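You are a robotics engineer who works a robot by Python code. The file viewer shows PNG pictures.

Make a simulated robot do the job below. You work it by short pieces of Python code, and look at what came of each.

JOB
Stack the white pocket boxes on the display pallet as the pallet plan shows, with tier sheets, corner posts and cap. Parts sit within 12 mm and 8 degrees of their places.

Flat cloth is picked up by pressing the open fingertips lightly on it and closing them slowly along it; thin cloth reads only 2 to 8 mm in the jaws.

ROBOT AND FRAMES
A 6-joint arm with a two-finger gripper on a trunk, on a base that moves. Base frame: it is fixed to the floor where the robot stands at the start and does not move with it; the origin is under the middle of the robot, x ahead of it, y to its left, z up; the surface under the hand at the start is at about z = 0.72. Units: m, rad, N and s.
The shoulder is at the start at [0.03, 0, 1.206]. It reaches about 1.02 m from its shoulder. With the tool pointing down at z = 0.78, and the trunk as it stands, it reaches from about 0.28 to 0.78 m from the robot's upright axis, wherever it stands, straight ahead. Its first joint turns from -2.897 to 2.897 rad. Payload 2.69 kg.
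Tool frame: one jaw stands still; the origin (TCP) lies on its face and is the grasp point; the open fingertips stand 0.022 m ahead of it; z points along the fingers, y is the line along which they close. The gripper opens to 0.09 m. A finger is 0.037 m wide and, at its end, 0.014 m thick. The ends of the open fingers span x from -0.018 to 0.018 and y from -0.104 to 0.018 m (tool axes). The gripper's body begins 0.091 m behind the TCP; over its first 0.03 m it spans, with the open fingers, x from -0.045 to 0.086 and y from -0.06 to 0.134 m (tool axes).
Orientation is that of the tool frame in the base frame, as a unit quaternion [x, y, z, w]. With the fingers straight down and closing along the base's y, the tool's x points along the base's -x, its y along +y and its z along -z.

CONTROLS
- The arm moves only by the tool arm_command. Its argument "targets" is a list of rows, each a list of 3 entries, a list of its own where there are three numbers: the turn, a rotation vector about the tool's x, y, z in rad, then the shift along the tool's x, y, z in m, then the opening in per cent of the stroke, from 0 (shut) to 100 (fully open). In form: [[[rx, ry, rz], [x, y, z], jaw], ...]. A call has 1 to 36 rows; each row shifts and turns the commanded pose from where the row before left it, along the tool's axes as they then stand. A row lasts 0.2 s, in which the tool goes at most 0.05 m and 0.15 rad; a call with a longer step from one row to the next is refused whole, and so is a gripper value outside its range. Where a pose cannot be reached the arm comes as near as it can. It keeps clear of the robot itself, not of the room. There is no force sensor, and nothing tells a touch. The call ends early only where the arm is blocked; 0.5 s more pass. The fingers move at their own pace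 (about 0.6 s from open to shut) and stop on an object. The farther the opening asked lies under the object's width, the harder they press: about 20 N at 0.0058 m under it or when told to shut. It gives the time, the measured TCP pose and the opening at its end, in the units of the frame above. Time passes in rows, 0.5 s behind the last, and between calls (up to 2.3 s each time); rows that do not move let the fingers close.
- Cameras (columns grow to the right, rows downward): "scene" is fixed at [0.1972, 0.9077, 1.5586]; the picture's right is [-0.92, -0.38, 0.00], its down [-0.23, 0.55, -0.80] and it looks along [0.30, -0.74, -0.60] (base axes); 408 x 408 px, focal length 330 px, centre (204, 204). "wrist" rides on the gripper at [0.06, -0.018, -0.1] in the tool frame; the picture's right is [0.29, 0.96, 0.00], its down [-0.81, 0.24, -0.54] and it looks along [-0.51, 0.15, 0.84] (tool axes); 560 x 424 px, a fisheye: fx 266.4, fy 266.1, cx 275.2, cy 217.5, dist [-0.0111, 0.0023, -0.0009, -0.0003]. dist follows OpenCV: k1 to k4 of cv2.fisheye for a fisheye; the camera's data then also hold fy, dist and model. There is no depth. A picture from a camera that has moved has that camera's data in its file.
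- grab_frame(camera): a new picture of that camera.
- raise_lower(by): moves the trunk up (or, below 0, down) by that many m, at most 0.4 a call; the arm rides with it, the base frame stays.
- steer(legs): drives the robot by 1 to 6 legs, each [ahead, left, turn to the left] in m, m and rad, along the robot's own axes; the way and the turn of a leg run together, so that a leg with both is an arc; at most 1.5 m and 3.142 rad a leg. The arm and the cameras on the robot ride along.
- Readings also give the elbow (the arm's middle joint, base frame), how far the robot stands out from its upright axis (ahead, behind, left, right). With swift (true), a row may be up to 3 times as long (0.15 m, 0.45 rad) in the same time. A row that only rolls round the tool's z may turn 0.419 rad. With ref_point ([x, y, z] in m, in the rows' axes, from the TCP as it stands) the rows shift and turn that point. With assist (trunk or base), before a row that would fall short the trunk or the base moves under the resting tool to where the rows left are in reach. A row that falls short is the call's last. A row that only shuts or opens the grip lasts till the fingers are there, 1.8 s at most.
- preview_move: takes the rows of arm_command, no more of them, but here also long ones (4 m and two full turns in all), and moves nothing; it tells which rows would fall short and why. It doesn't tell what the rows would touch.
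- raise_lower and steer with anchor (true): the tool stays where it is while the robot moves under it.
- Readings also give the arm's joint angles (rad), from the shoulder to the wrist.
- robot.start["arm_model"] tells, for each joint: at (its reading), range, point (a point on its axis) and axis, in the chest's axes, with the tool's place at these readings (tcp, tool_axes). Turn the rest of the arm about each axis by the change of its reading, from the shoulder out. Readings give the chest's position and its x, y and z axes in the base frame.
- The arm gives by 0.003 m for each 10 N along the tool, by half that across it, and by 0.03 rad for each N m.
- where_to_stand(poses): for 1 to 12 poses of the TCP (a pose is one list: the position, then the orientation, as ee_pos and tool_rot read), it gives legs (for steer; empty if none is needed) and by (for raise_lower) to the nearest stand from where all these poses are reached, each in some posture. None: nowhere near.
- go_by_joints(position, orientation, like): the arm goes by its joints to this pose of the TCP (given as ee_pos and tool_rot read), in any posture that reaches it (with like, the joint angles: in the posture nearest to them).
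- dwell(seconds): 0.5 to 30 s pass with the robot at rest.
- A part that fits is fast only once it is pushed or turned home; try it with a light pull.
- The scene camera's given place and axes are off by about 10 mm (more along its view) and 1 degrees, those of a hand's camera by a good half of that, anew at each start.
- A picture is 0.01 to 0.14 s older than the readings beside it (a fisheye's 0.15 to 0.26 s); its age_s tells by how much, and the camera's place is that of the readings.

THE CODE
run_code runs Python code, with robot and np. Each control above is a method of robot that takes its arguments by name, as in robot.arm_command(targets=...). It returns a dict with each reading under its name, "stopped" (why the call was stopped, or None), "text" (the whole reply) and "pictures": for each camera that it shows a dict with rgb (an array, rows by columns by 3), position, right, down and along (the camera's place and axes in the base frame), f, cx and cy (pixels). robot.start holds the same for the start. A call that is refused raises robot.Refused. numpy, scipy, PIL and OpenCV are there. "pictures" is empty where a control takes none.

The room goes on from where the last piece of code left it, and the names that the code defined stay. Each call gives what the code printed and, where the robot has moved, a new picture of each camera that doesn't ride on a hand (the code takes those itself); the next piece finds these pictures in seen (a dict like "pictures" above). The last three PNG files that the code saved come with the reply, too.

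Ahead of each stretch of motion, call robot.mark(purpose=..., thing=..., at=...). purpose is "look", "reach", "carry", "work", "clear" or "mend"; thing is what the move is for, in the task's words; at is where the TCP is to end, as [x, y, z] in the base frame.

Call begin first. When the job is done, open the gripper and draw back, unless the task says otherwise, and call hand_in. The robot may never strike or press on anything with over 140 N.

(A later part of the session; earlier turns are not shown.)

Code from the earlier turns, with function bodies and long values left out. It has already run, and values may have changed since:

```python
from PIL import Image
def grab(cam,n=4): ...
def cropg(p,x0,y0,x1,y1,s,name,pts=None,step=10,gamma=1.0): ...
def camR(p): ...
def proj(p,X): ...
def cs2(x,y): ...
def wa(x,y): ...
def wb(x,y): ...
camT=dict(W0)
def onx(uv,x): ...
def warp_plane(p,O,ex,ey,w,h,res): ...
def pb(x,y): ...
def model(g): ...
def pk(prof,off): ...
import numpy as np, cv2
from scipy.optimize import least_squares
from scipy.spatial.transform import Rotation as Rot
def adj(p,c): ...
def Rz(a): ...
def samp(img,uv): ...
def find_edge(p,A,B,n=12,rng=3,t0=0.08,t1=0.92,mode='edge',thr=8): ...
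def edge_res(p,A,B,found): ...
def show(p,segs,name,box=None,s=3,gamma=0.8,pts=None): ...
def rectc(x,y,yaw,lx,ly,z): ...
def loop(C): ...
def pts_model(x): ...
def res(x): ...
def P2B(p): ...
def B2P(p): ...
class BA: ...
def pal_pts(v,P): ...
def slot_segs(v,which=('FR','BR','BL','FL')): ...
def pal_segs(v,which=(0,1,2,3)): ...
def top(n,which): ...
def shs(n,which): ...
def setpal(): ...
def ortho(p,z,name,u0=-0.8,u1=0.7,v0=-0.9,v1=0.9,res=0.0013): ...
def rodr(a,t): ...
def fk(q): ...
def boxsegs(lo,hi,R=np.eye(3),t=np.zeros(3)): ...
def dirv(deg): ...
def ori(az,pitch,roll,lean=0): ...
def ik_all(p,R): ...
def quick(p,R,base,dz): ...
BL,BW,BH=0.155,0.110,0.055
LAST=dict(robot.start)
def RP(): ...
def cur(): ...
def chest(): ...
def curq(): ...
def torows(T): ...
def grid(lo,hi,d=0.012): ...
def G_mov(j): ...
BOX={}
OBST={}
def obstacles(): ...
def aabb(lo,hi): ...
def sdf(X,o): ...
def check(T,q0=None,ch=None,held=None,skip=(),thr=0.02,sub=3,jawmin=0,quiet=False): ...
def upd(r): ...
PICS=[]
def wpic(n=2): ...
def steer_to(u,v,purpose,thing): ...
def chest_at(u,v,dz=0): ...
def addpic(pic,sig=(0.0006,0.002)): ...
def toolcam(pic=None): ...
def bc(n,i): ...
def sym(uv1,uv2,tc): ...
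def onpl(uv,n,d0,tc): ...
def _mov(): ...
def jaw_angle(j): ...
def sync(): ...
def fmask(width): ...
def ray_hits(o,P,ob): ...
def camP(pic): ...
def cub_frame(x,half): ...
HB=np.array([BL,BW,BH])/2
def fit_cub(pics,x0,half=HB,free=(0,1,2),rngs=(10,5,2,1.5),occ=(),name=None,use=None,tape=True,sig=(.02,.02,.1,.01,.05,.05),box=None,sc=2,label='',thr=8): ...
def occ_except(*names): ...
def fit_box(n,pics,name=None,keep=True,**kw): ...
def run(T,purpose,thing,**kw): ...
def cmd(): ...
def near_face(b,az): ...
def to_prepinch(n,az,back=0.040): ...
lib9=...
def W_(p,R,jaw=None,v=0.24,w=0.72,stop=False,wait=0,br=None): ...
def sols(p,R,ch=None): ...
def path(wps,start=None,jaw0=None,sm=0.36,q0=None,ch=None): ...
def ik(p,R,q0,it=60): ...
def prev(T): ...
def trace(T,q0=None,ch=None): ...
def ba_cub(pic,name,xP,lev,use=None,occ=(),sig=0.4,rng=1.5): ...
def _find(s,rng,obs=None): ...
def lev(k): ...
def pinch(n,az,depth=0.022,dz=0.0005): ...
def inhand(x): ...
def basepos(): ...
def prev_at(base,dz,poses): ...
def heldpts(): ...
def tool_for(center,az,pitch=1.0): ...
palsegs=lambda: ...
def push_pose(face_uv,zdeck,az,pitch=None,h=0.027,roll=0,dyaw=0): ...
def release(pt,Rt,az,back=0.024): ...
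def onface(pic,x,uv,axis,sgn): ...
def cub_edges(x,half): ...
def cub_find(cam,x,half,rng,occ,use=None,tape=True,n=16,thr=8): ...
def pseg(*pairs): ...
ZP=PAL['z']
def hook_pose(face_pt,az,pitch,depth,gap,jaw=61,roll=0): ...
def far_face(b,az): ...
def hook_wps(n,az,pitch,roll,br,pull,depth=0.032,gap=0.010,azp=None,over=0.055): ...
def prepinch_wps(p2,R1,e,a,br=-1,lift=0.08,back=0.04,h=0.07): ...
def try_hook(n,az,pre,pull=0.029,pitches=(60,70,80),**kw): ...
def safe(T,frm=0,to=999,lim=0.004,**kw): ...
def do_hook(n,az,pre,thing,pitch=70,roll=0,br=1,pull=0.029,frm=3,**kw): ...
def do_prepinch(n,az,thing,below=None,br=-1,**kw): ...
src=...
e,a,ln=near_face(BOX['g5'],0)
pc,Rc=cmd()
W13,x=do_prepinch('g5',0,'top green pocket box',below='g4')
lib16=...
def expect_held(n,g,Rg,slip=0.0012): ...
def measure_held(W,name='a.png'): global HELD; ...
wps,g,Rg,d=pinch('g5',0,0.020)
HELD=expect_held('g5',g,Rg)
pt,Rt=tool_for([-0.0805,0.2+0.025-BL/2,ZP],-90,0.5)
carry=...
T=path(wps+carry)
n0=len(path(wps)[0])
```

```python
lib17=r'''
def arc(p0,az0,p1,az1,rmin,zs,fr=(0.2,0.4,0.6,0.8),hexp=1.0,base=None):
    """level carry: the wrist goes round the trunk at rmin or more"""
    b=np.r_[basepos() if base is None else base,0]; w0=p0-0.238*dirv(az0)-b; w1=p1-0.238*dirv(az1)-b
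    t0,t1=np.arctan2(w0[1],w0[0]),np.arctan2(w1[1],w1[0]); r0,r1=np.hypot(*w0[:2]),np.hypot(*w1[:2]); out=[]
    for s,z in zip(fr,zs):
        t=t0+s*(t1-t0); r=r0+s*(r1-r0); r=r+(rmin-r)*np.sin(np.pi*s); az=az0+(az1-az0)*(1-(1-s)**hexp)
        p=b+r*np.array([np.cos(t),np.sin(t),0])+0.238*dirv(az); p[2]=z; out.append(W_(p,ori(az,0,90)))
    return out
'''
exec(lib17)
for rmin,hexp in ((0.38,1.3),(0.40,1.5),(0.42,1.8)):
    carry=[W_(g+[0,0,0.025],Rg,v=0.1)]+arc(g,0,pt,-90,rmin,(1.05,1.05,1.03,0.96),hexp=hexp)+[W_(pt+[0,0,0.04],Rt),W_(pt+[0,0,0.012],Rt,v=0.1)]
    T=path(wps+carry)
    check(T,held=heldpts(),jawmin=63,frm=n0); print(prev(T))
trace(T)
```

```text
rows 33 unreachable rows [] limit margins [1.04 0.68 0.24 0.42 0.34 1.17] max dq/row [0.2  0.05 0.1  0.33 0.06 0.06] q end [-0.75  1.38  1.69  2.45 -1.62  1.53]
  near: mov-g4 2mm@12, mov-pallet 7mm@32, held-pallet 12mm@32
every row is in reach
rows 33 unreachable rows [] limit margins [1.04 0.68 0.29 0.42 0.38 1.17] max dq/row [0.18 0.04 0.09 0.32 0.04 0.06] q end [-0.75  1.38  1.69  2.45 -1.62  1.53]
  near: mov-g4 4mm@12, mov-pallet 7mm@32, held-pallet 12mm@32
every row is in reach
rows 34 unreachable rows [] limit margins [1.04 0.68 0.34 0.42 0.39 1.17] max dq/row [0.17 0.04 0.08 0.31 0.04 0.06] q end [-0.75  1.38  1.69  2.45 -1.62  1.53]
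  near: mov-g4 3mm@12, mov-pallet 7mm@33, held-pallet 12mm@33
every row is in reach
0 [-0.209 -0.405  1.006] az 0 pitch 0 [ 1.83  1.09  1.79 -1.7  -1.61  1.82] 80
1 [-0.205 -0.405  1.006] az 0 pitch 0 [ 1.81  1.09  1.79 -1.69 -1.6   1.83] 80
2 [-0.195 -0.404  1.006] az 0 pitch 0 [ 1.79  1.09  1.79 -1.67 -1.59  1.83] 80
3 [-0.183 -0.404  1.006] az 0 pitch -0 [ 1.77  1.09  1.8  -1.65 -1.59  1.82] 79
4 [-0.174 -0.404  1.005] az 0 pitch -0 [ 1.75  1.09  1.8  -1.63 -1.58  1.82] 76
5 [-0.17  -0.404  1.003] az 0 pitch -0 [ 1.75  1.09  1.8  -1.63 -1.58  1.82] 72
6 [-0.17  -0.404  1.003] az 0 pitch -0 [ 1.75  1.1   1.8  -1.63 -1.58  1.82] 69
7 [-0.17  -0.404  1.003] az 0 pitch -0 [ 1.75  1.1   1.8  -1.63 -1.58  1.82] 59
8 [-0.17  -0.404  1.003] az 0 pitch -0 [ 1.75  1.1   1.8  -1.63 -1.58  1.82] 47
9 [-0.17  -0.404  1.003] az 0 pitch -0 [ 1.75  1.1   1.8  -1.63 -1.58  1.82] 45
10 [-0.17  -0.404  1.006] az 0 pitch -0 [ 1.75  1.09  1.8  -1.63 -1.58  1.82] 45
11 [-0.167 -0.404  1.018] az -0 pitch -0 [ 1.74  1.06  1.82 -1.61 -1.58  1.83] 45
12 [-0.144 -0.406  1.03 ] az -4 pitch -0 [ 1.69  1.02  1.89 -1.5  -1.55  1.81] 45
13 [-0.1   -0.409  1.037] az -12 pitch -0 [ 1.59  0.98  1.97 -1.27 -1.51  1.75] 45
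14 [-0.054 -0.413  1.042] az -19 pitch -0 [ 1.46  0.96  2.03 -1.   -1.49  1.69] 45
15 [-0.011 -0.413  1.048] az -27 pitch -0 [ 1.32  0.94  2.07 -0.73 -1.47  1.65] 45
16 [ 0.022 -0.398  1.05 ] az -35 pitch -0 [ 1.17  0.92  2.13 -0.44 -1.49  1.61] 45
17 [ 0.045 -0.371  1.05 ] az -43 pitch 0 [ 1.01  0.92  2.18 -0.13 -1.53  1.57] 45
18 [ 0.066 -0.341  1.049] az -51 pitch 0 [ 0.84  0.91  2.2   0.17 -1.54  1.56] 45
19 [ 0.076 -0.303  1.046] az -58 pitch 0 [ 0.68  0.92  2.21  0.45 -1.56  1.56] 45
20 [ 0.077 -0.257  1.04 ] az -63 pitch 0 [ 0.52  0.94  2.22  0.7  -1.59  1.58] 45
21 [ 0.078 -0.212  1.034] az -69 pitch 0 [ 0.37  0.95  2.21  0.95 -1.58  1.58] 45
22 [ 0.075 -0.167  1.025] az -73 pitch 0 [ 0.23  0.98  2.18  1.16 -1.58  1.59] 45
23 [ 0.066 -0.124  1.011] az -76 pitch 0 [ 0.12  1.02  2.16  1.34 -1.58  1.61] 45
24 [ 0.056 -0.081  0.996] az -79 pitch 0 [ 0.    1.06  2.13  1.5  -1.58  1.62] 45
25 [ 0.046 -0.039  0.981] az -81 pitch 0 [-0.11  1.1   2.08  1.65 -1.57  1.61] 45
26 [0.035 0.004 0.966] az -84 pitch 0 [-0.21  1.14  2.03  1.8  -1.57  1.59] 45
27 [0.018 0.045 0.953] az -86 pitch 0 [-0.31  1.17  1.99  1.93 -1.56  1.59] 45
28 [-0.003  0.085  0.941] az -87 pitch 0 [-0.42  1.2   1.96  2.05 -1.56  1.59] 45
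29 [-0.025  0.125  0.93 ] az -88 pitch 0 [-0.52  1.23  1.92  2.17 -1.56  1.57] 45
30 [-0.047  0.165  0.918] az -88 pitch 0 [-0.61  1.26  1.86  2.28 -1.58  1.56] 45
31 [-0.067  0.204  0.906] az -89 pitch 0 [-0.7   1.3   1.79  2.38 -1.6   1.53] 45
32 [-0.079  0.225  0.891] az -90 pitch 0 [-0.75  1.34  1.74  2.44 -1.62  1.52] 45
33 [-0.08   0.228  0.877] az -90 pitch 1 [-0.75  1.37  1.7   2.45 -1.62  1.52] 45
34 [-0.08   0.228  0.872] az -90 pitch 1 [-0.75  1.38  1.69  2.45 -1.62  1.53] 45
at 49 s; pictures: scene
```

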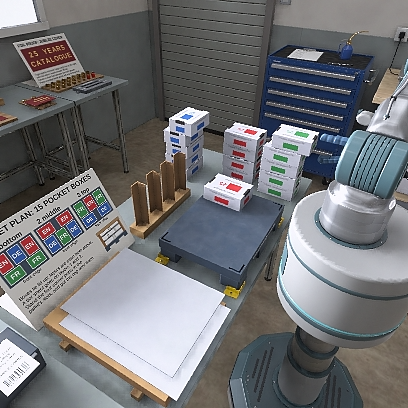

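```python
T=path(wps+[W_(g+[0,0,0.015],Rg,v=0.08),W_(g+[0,0,0.04],Rg,v=0.15)]); run(T,'reach','top green pocket box')
W14=wpic(3); x=measure_held(W14)
assert 0.052<LAST['width']<0.06 and abs(x[4])<0.04 and abs(x[5])<0.04
pt,Rt=tool_for([-0.0805,0.2+0.025-BL/2,ZP],-90,0.5)
T=path(arc(g,0,pt,-90,0.39,(1.055,1.05,1.03,0.96),hexp=1.3)+[W_(pt+[0,0,0.04],Rt),W_(pt+[0,0,0.012],Rt,v=0.1)])
safe(T,held=heldpts(),jawmin=63); run(T,'carry','green FR pocket box')
W15=wpic(3); x=measure_held(W15,'b.png'); show(camP(W15),palsegs()+cub_edges(x,HB)+cub_edges(np.r_[BOX['r5'],0,0],HB)[:12],'b.png',s=2)
```

```text
at [-0.1701 -0.4038  1.0436] err mm [0.3 0.  0.8] rot err deg [ 0.07  0.69 -0.05] width 0.057 t 52.4
held u -0.0889 v -0.4050 yaw 0.14 z 0.9834 tilt 0.03 2.84 | n 102 inl 89 med 0.16 sd [0.0002 0.0001 0.001  0.0001 0.0019 0.0017]
in hand [-0.0016 -0.0317  0.0817] was [ 0.     -0.028   0.0807]
Traceback (most recent call last):
  File "code53", line 3, in <module>
    assert 0.052<LAST['width']<0.06 and abs(x[4])<0.04 and abs(x[5])<0.04
           ^^^^^^^^^^^^^^^^^^^^^^^^^^^^^^^^^^^^^^^^^^^^^^^^^^^^^^^^^^^^^^
AssertionError
at 52 s; pictures: scene, a.png
```

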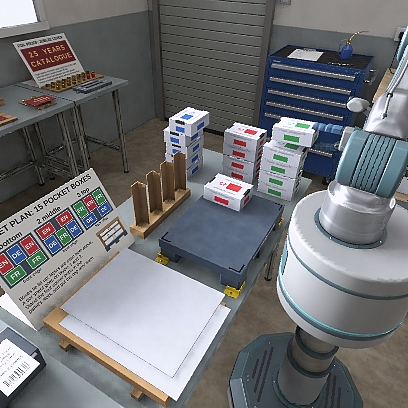

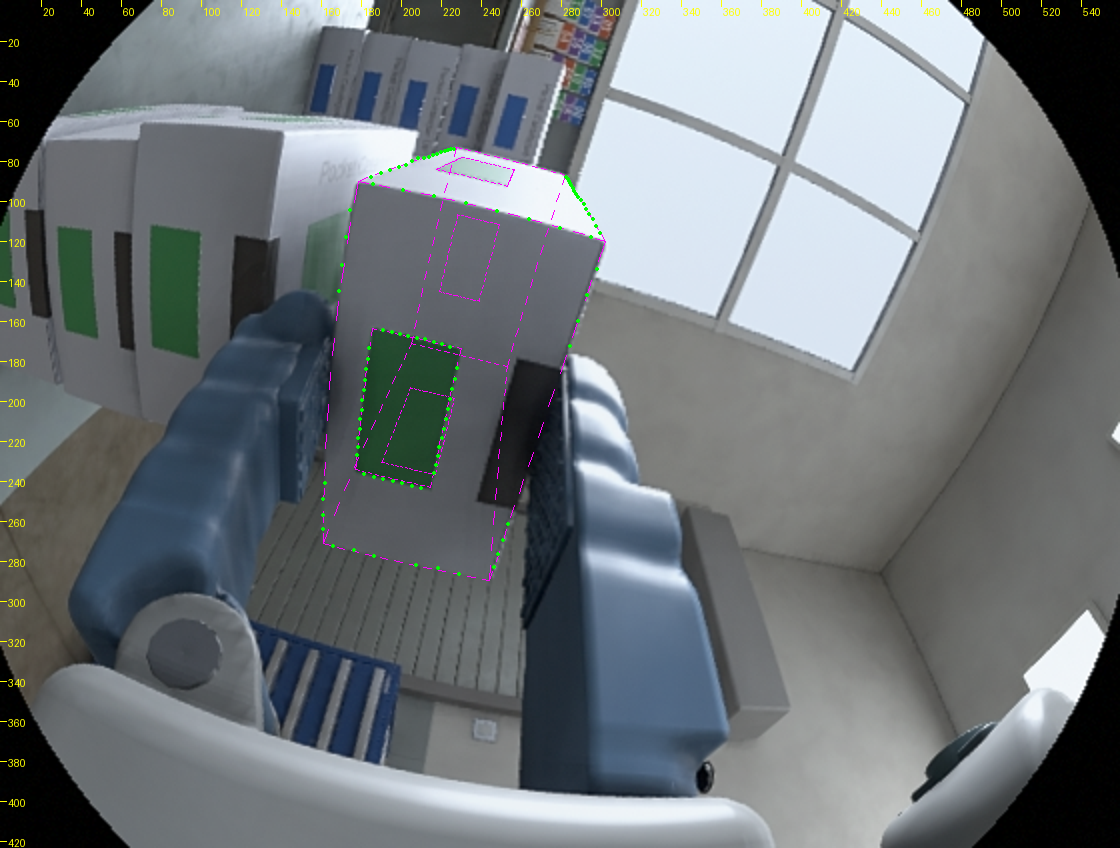

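```python
r=robot.dwell(seconds=1.0); upd(r); print(LAST['width'],LAST['time'])
W14b=wpic(3); x=measure_held(W14b); print(np.degrees(Rot.from_matrix(HELD[1]).as_euler('xyz')))
```

```text
0.057 53.4
held u -0.0889 v -0.4058 yaw -0.01 z 0.9839 tilt -0.16 2.01 | n 97 inl 86 med 0.14 sd [0.0002 0.0001 0.0011 0.0001 0.002  0.0016]
in hand [-0.0023 -0.0333  0.0796] was [-0.0016 -0.0317  0.0817]
[  5.0605 -87.8176 -95.2805]
at 53 s; pictures: scene, a.png
```

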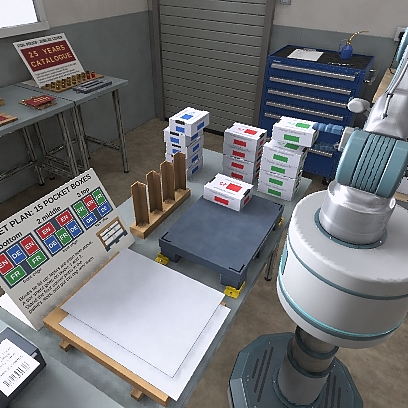

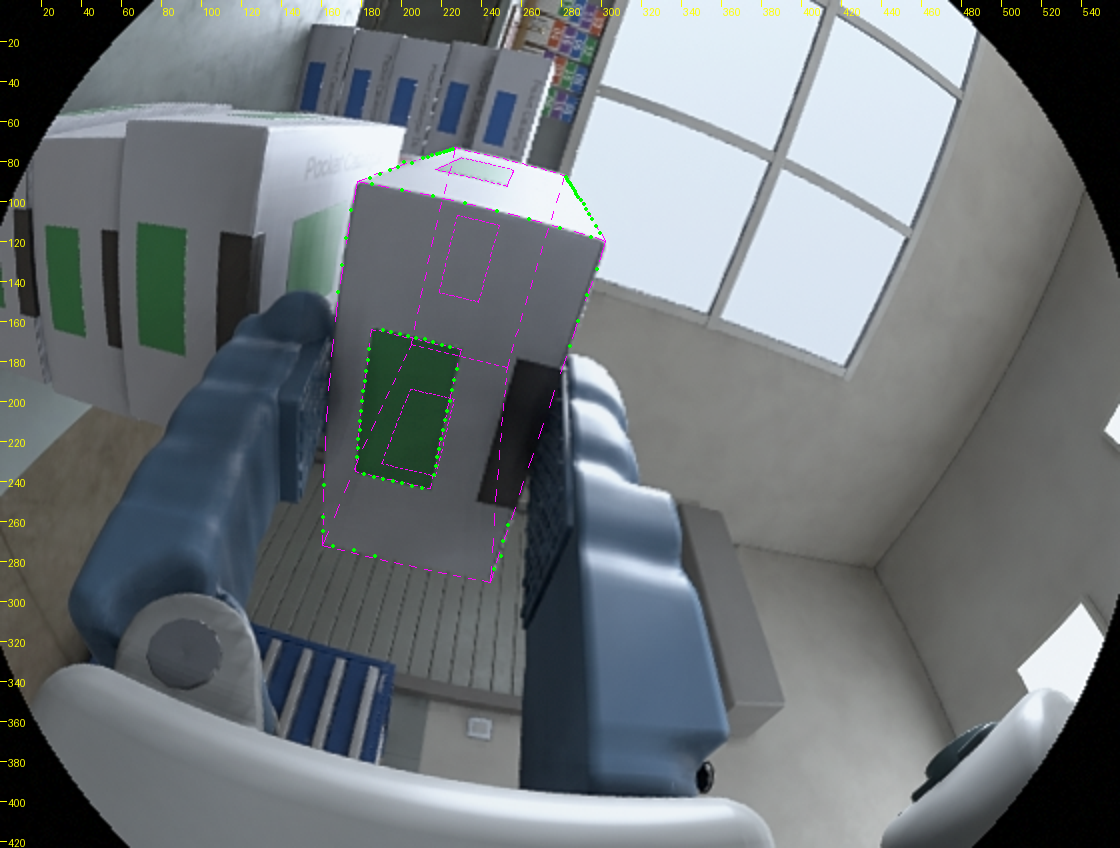

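```python
A=[]
for p in PICS:
    R=Rot.from_quat(p['ee'][1]).as_matrix(); A.append(np.r_[R.T@(p['position']-p['ee'][0]),Rot.from_matrix(R.T@camR(p)@camR(camT).T).as_rotvec()])
A=np.array(A); print(A*1000); print(A.mean(0),A.std(0))
camT['position']=A[:,:3].mean(0); Rm=Rot.from_rotvec(A[:,3:].mean(0)).as_matrix()@camR(camT); camT['right'],camT['down'],camT['along']=Rm.T
print(toolcam()['position'])
```

```text
[[  60.6591  -17.9257  -98.7303    1.8382   -0.1117    0.5857]
 [  60.6591  -17.9257  -98.7303    1.8382   -0.1117    0.5857]
 [  59.9654  -18.118  -100.8166   -1.4115    1.7144    1.602 ]
 [  60.8501  -18.5708  -99.611     0.4566    0.7018    4.0892]
 [  59.6256  -17.6108 -100.5003   -2.6727   -1.1519    3.9951]
 [  58.9576  -16.8923  -98.6587   -0.3263    3.4554    1.6786]
 [  60.3098  -17.1061  -98.2864   -0.2909   -1.2138    3.5953]
 [  59.8056  -18.1854 -100.6022   -0.4743    0.3971    0.3361]
 [  59.5003  -17.3991  -99.0203    2.5284    0.5805    4.6834]
 [  59.6788  -18.0297  -99.7852   -1.2815    0.6862    3.5896]
 [  59.9926  -17.1724  -99.4947    2.0154    0.2129    3.8695]
 [  59.3634  -17.6468 -100.5084   -0.0508   -0.3926    2.6006]
 [  60.2638  -18.9349  -99.7779   -2.206     0.8397    3.2655]
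 [  60.4902  -17.4841  -99.9069   -0.8626   -0.634     1.0797]
 [  61.6013  -18.7422 -100.6836   -1.1465   -1.7334    2.9735]
 [  61.3364  -17.9967 -100.5213    1.0922    1.553     3.1491]
 [  60.6015  -19.7722 -101.8873    0.7273    1.8519    1.8315]]
[ 0.0602 -0.018  -0.0999 -0.      0.0004  0.0026] [0.0007 0.0007 0.0009 0.0015 0.0013 0.0013]
[ 0.0723 -0.0188 -0.1082]
at 53 s; pictures: none, as the robot has not moved
```

```python
lib18=r'''
def fuse(p):
    Rc=camR(p)@camR(camT).T; Re=Rot.from_quat(LAST['tool_rot']).as_matrix()
    R=Rot.from_matrix([Rc,Re]).mean().as_matrix(); t=(np.array(p['position'])-R@camT['position']+np.array(LAST['ee_pos']))/2
    LAST['ee_pos']=list(t); LAST['tool_rot']=list(Rot.from_matrix(R).as_quat()); LAST['fused']=LAST['time']
    p['position']=t+R@camT['position']; p['right'],p['down'],p['along']=(R@camR(camT)).T
_wpic=wpic
def wpic(n=2):
    p=_wpic(n); fuse(p); return p
_path2=path
def path(wps,settle=0.16,**kw):
    wps=[dict(w) for w in wps]; wps[-1]['stop']=False; wps[-1]['wait']=max(wps[-1]['wait'],settle); return _path2(wps,**kw)
'''
exec(lib18)
fuse(W14b); x=measure_held(W14b)
pt,Rt=tool_for([-0.0805,0.2+0.026-BL/2,ZP],-90,-1.0); print(pt)
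T=path(arc(g,0,pt,-90,0.39,(1.06,1.055,1.03,0.96),hexp=1.3)+[W_(pt+[0,0,0.04],Rt),W_(pt+[0,0,0.014],Rt,v=0.1)])
safe(T,held=heldpts(),jawmin=63); run(T,'carry','green FR pocket box')
W15=wpic(3); x=measure_held(W15,'b.png'); show(camP(W15),palsegs()+cub_edges(x,HB)+cub_edges(np.r_[BOX['r5'],0,0],HB)[:12],'b.png',s=2)
```

```text
held u -0.0880 v -0.4061 yaw -0.05 z 0.9848 tilt -0.14 1.98 | n 97 inl 86 med 0.14 sd [0.0002 0.0001 0.0011 0.0001 0.002  0.0016]
in hand [-0.003  -0.0314  0.0815] was [-0.0023 -0.0333  0.0796]
[-0.078   0.2306  0.861 ]
rows 23 unreachable rows [] limit margins [1.13 0.67 0.26 0.42 0.36 1.15] max dq/row [0.2  0.05 0.08 0.34 0.05 0.06] q end [-0.76  1.39  1.67  2.44 -1.65  1.52]
  near: mov-pallet 9mm@22, held-pallet 13mm@22, mov-g4 17mm@1
at [-0.0784  0.2323  0.874 ] err mm [-0.5  1.7 -1. ] rot err deg [ 0.03 -0.06  0.09] width 0.0403 t 59.0
held u -0.0782 v 0.1537 yaw -89.88 z 0.8152 tilt -0.68 0.57 | n 21 inl 16 med 0.27 sd [0.0002 0.0004 0.0019 0.0004 0.0052 0.0043]
in hand [-0.0009 -0.0328  0.0769] was [-0.003  -0.0314  0.0815]
at 59 s; pictures: scene, a.png, b.png
```

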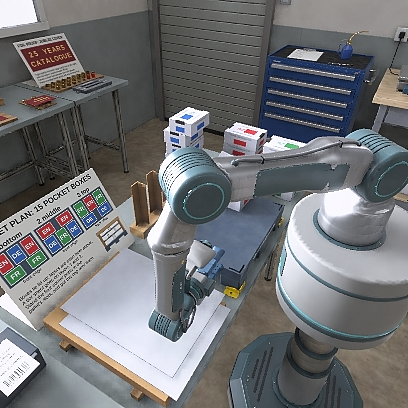

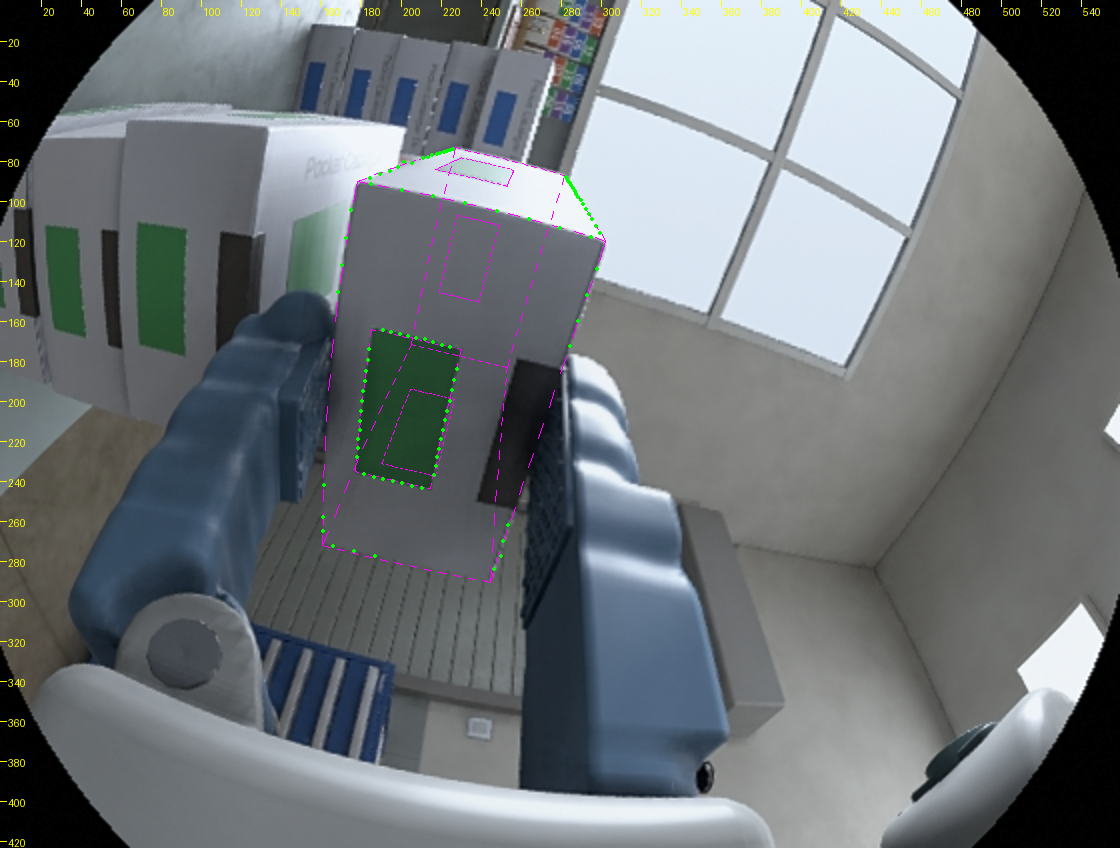

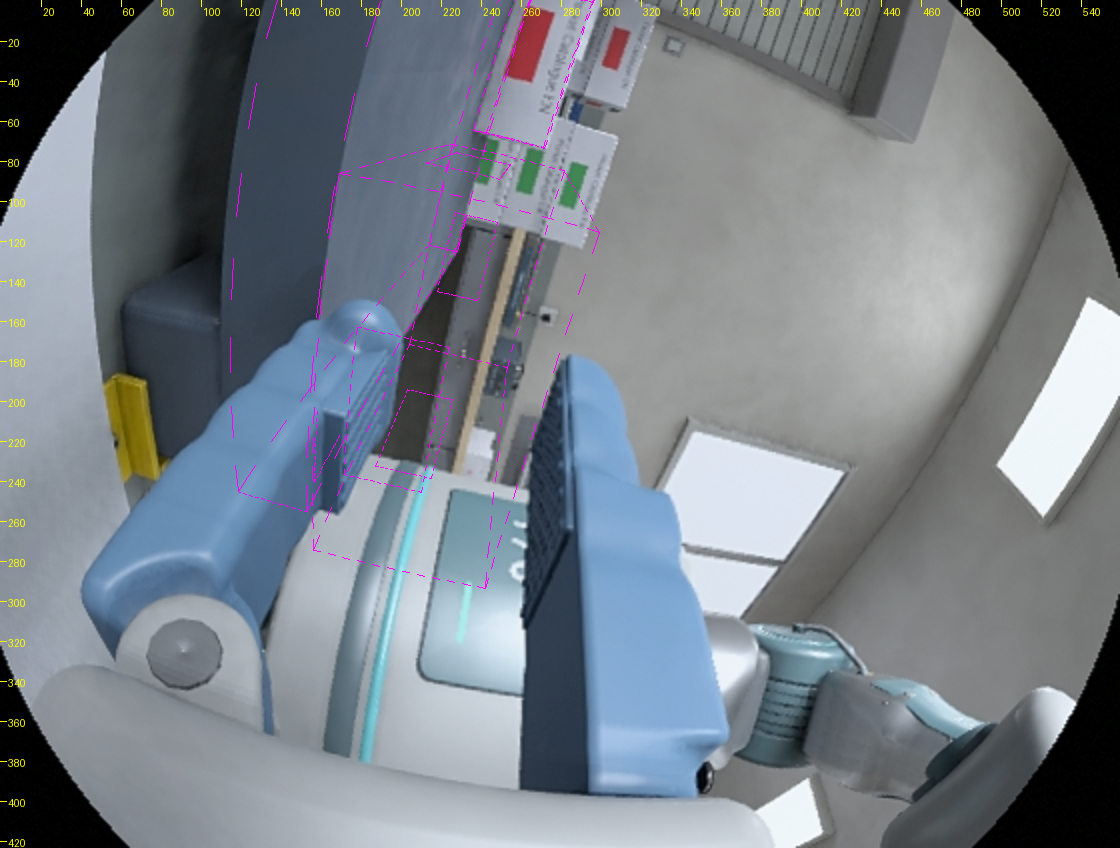

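```python
S15=grab('scene',6)
Image.fromarray(S15['rgb']).resize((1428,1428),Image.BICUBIC).save('a.png')
cropg(W15,200,0,340,260,5,'b.png',gamma=0.7)
```

```text
at 59 s; pictures: a.png, b.png
```

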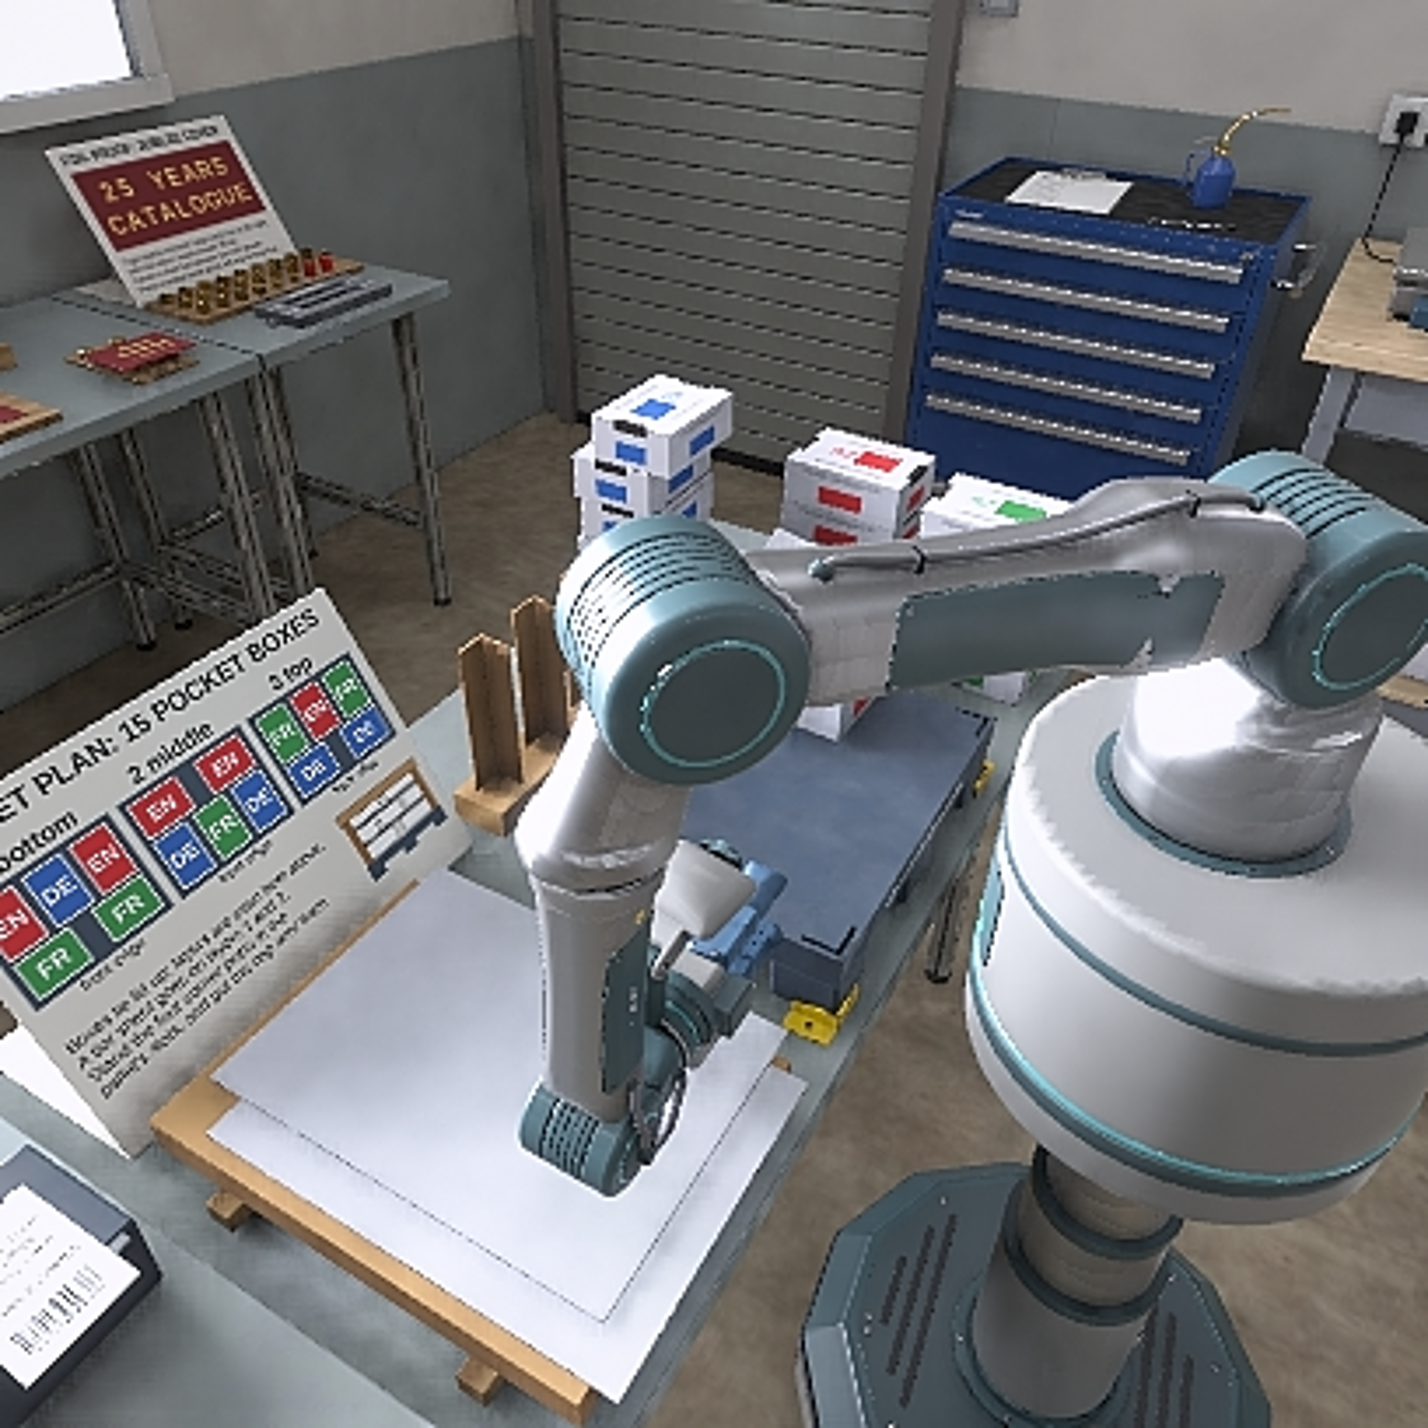

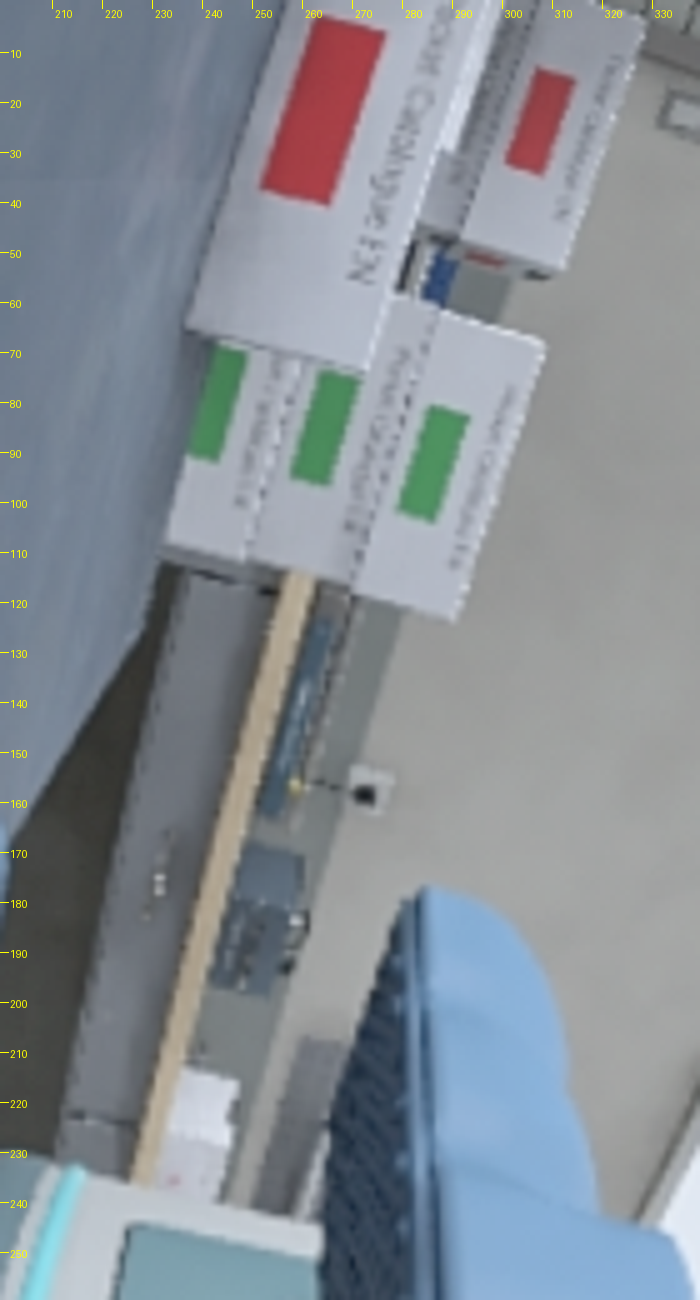

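```python
pc,Rc=cmd()
T=path([W_(pc+[0,0.008,0.04],Rc,61),W_([0.08,-0.14,1.02],ori(-90,65,0),61,br=-1)])
safe(T,frm=2); run(T,'mend','dropped green pocket box')
W16=wpic(4); S16=grab('scene',6)
show(camP(W16),[],'a.png',s=2.5); show(camP(S16),[],'b.png',(140,90,330,260),7)
```

```text
rows 20 unreachable rows [] limit margins [2.11 0.68 0.52 0.42 0.37 1.47] max dq/row [0.09 0.06 0.05 0.01 0.08 0.19] q end [ 0.44  0.56  2.01  2.33 -0.58 -1.19]
  near: 
at [ 0.0791 -0.1398  1.021 ] err mm [-0.9  0.2  1. ] rot err deg [-0.03 -0.12 -0.26] width 0.0543 t 63.9
at 64 s; pictures: scene, a.png, b.png
```

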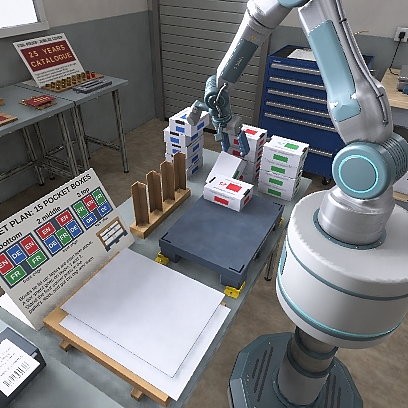

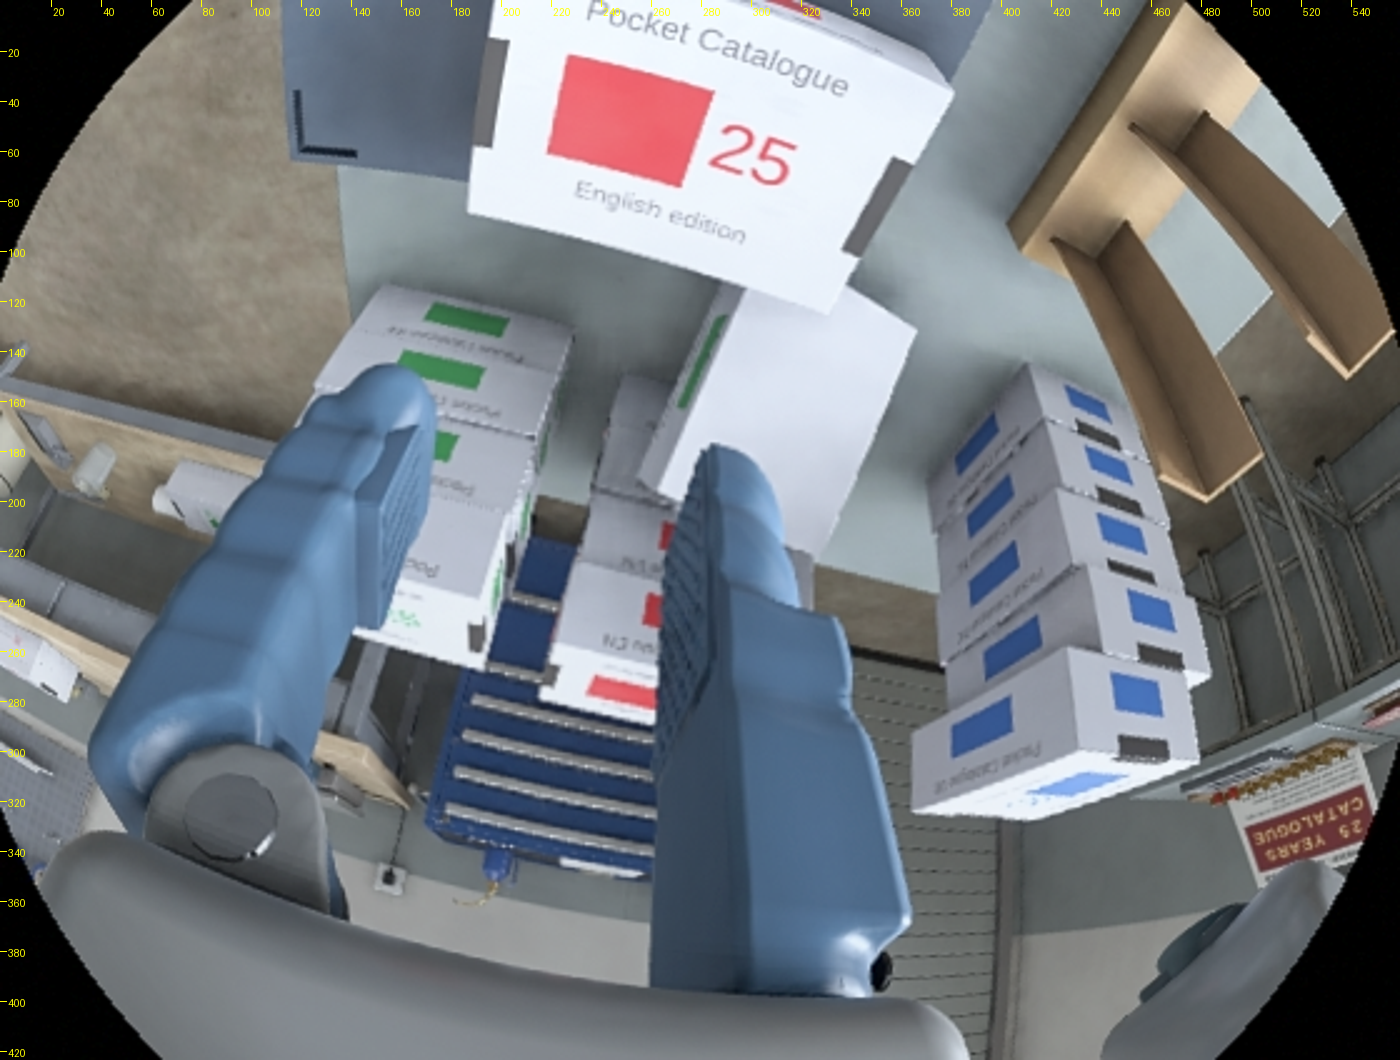

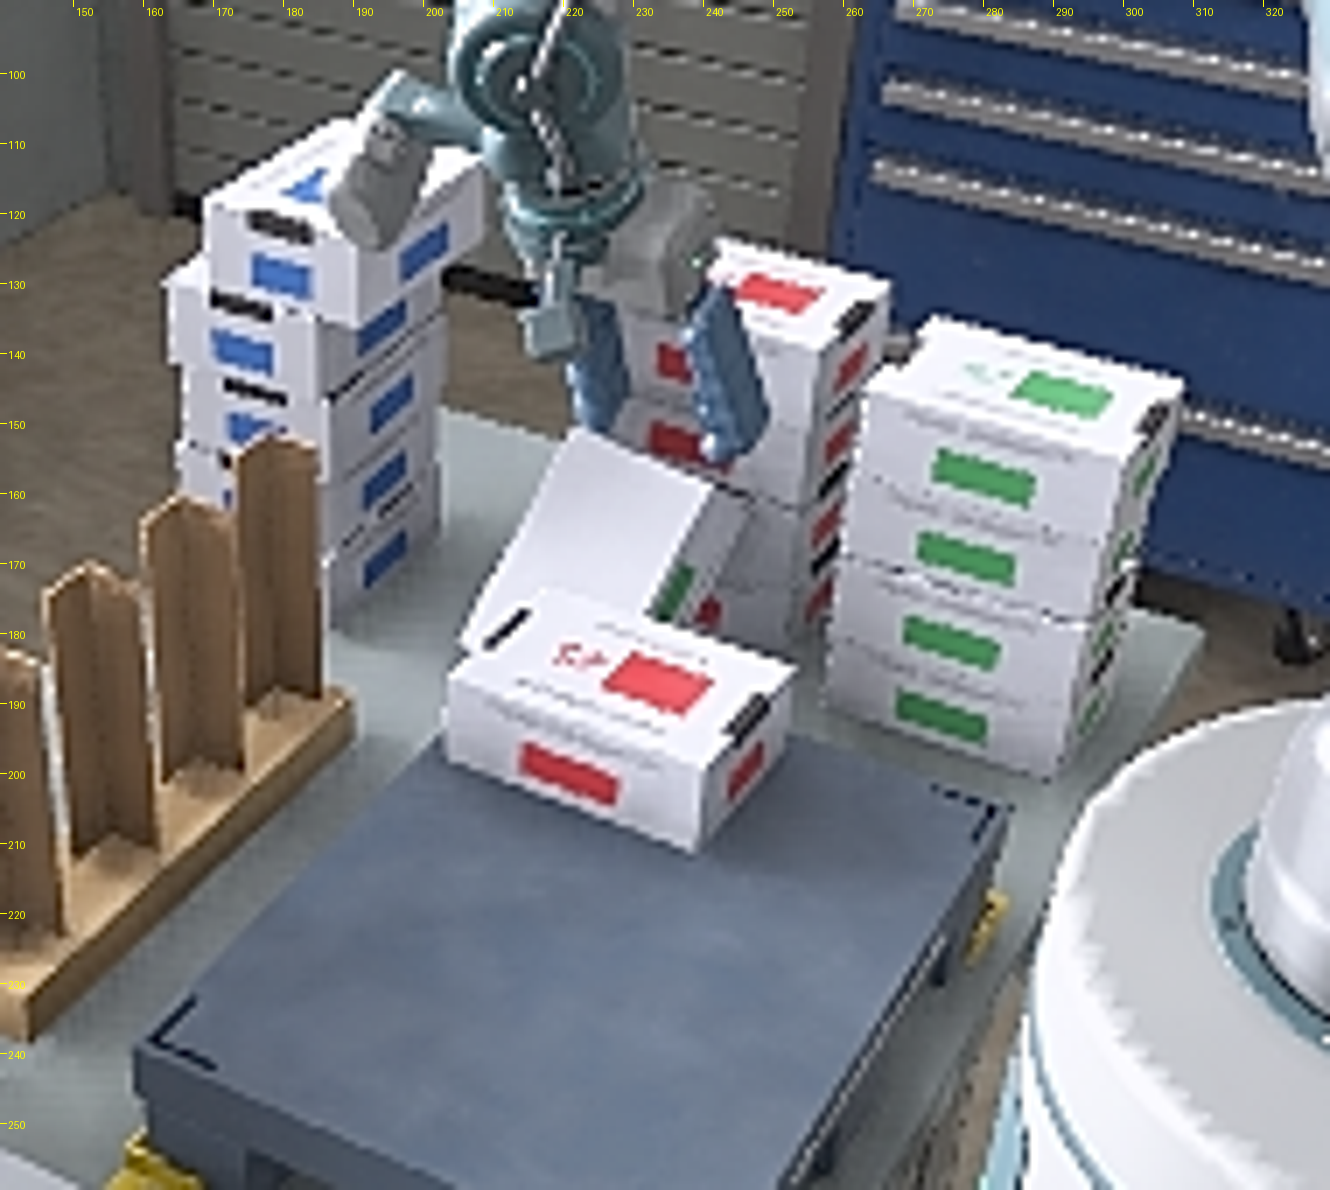

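```python
cw,csn=camP(W16),camP(S16)
def sb(x,y): return (140+x/7-.5,90+y/7-.5)
def wq(x,y): return (x/2.5-.5,y/2.5-.5)
# bottom face is up: corners upper-front, upper-back, lower-back ; lid side upper-front
obs=[(cw,[1,-1,-1],wq(917,331)),(csn,[1,-1,-1],sb(459,636)),(csn,[-1,-1,-1],sb(571,430)),(csn,[-1,1,-1],sb(714,486)),(csn,[-1,1,1],sb(750,512)),(cw,[-1,1,1],wq(638,480)),(cw,[-1,1,-1],wq(660,493))]
def pose6(x): return x[:3],Rot.from_rotvec(x[3:]).as_matrix()
Rg0=np.c_[[0,.707,-.707],[-1,0,0],[0,0,0]]; Rg0[:,2]=np.cross(Rg0[:,0],Rg0[:,1])
print(Rg0)
best=None
for sy in (1,-1):
    R0=np.c_[[0,.707,-.707],[-sy,0,0],[0,0,0]]; R0[:,2]=np.cross(R0[:,0],R0[:,1])
    if R0[2,2]>0: continue
    f=lambda x: np.concatenate([proj(c,x[:3]+pose6(x)[1]@(np.array(k)*[1,sy,1]*HB))[0]-uv for c,k,uv in obs])
    s=least_squares(f,np.r_[0.15,-0.3,0.8,Rot.from_matrix(R0).as_rotvec()]); print(sy,s.x[:3],pose6(s.x)[1],np.round(s.fun,1)); xg6=s.x
cG,RG=pose6(xg6)
C=np.array([[a,b,c] for a in (-1,1) for b in (-1,1) for c in (-1,1)]); print(np.c_[C,(C*HB)@RG.T+cG])
for n in ('r5','r4','g4','b5'): fit_box(n,[W16,S16],keep=False,rngs=(4,2,1.5)); print(np.round(BOX[n],4))
show(cw,boxsegs(-HB,HB,RG,cG),'a.png',(200,80,420,280),5); show(csn,boxsegs(-HB,HB,RG,cG),'b.png',(190,130,270,210),10)
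```

```text
[[ 0.    -1.     0.   ]
 [ 0.707  0.     0.707]
 [-0.707  0.     0.707]]
-1 [ 0.1517 -0.3003  0.796 ] [[ 0.1425  0.9727 -0.1829]
 [ 0.6451 -0.2314 -0.7282]
 [-0.7507 -0.0142 -0.6605]] [-0.1  0.2 -0.1  1.1  0.2 -0.8 -0.4 -0.2 -0.4  0.1  0.2 -0.3 -0.3  0.1]
[[-1.     -1.     -1.      0.0922 -0.3176  0.8731]
 [-1.     -1.      1.      0.0822 -0.3576  0.8368]
 [-1.      1.     -1.      0.1992 -0.343   0.8716]
 [-1.      1.      1.      0.1892 -0.3831  0.8353]
 [ 1.     -1.     -1.      0.1143 -0.2176  0.7568]
 [ 1.     -1.      1.      0.1042 -0.2577  0.7205]
 [ 1.      1.     -1.      0.2213 -0.2431  0.7552]
 [ 1.      1.      1.      0.2112 -0.2831  0.7189]]
r5 u 0.0568 v -0.1276 yaw -1.19 z 0.8036 tilt 0.00 0.00 | n 154 inl 134 med 0.20 sd [0.0002 0.0001 0.0023]
[ 0.0568 -0.128  -0.0262  0.8036]
r4 u 0.1311 v -0.4346 yaw -1.88 z 0.8923 tilt 0.00 0.00 | n 120 inl 100 med 0.20 sd [0.0002 0.0005 0.0045]
[ 0.131  -0.4335 -0.014   0.8923]
g4 u -0.0641 v -0.3989 yaw -1.18 z 0.8923 tilt 0.00 0.00 | n 142 inl 126 med 0.21 sd [0.0002 0.0005 0.0039]
[-0.0658 -0.3975 -0.0419  0.8923]
b5 u 0.3571 v -0.3294 yaw 90.34 z 0.9473 tilt 0.00 0.00 | n 203 inl 165 med 0.18 sd [0.0003 0.0002 0.0029]
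[ 0.3591 -0.3289  1.5835  0.9473]
at 64 s; pictures: a.png, b.png
```

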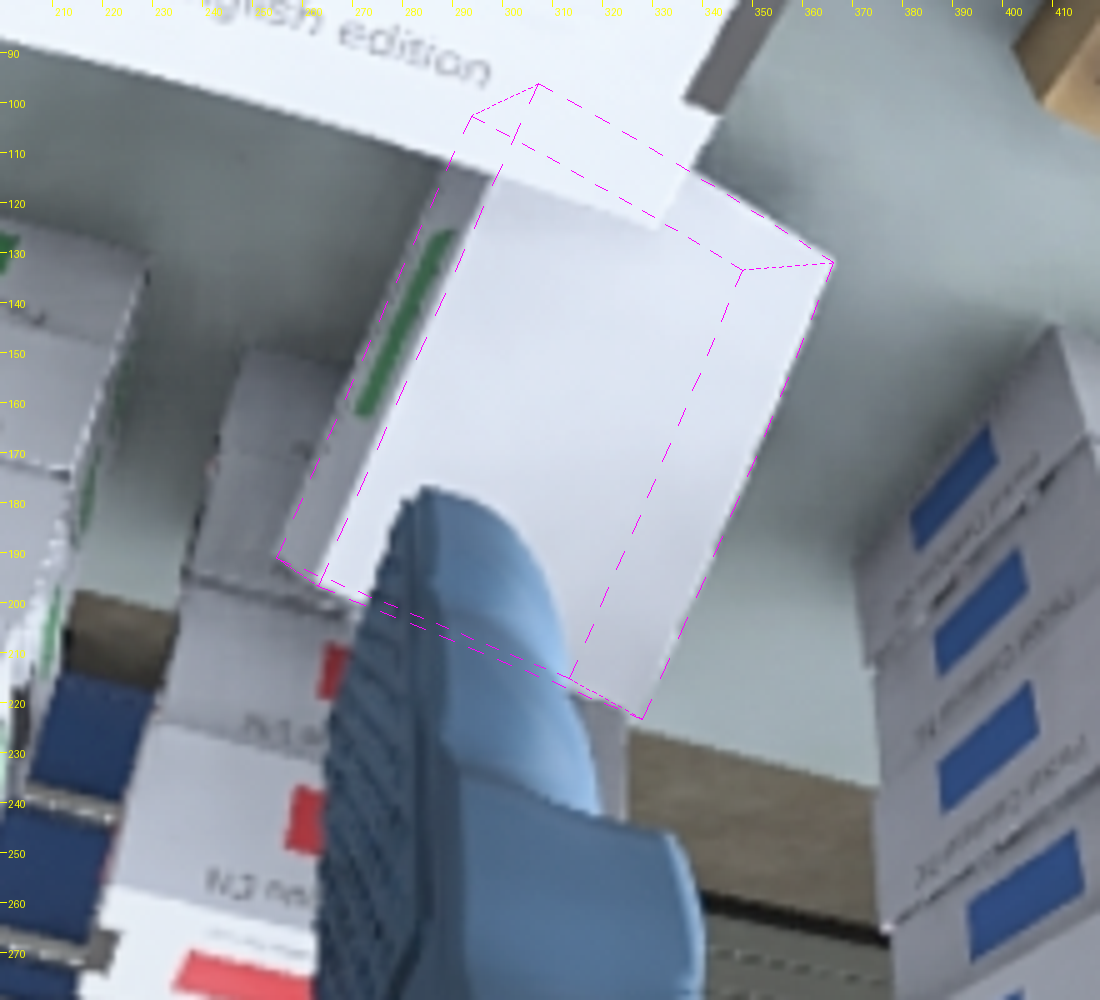

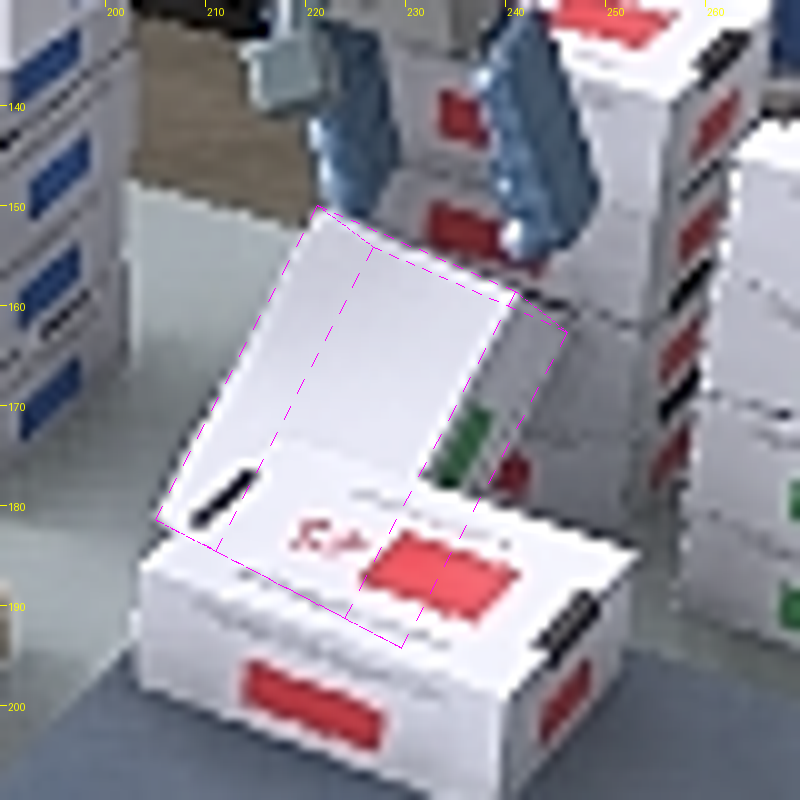

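```python
lib19=r'''
def sdf(X,o):
    R=o[1] if np.ndim(o[1])==2 else Rz(o[1])
    q=np.abs((X-o[0])@R)-o[2]; return np.linalg.norm(np.maximum(q,0),axis=1)+np.minimum(q.max(1),0)
def ray_hits(o,P,ob):
    Rb=ob[1] if np.ndim(ob[1])==2 else Rz(ob[1]); a=(o-ob[0])@Rb; d=(P-o)@Rb; d[np.abs(d)<1e-9]=1e-9
    t1=(-ob[2]-a)/d; t2=(ob[2]-a)/d; tn=np.minimum(t1,t2).max(1); tf=np.maximum(t1,t2).min(1)
    return (tn<tf)&(tf>0)&(tn<1-0.004/np.linalg.norm(d,axis=1))
def occ_except(*names): 
    return [o for k,o in obstacles().items() if k not in names and (k in BOX or k in('pallet','table','shA','shB','lean'))]
'''
exec(lib19)
OBST['lean']=(cG+[0,0.002,0.005],RG,HB+0.002)
BOX['r4'][:3]=[0.131,-0.4343,np.radians(-1.2)]; BOX['g4'][:3]=[-0.0645,-0.3985,np.radians(-1.5)]; BOX['b5'][:3]=[0.358,-0.329,np.radians(90.5)]
for n in ('b4','b3','b2','b1','g3','g2','g1'): fit_box(n,[W16,S16],rngs=(4,3,2,1.5),sig=(.004,.004,.03,.01,.05,.05))
e,a,ln=near_face(BOX['b5'],0); d=dirv(a); pc,Rc=cmd()
for off in (0,0.010):
    T=path([W_(e-d*0.06+[0,0.04,0.035],ori(a-10,10,80),80,br=-1),W_(e-d*0.04+[0,off,0.005],ori(a,0,90),80,v=0.2)]); check(T)
print(prev(T))
```

```text
b4 u 0.3837 v -0.3258 yaw 90.96 z 0.8923 tilt 0.00 0.00 | n 142 inl 119 med 0.22 sd [0.0003 0.0002 0.0029]
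b3 u 0.3785 v -0.3286 yaw 92.78 z 0.8373 tilt 0.00 0.00 | n 170 inl 141 med 0.27 sd [0.0002 0.0002 0.0028]
b2 u 0.3809 v -0.3256 yaw 91.96 z 0.7823 tilt 0.00 0.00 | n 130 inl 96 med 0.40 sd [0.0003 0.0002 0.0035]
b1 u 0.3827 v -0.3291 yaw 90.97 z 0.7273 tilt 0.00 0.00 | n 109 inl 86 med 0.27 sd [0.0003 0.0003 0.0034]
g3 u -0.0601 v -0.4004 yaw 0.29 z 0.8373 tilt 0.00 0.00 | n 104 inl 70 med 0.30 sd [0.0002 0.0006 0.0039]
g2 u -0.0625 v -0.3957 yaw -0.82 z 0.7823 tilt 0.00 0.00 | n 130 inl 95 med 0.35 sd [0.0002 0.0003 0.0039]
g1 u -0.0610 v -0.3987 yaw 0.89 z 0.7273 tilt 0.00 0.00 | n 113 inl 88 med 0.40 sd [0.0003 0.0003 0.0057]
rows 19 unreachable rows [] limit margins [1.91 0.88 0.46 0.56 0.75 1.07] max dq/row [0.06 0.1  0.14 0.22 0.08 0.21] q end [ 0.95  1.18  1.49 -0.89 -1.26  1.93]
  near: body-r4 2mm@18, wrist-g4 12mm@18, fix-b5 19mm@18
rows 19 unreachable rows [] limit margins [1.93 0.89 0.46 0.56 0.74 1.09] max dq/row [0.06 0.1  0.13 0.22 0.08 0.21] q end [ 0.94  1.17  1.52 -0.88 -1.27  1.91]
  near: body-r4 12mm@18, wrist-g4 15mm@18, fix-b5 19mm@18
every row is in reach
at 64 s; pictures: scene
```

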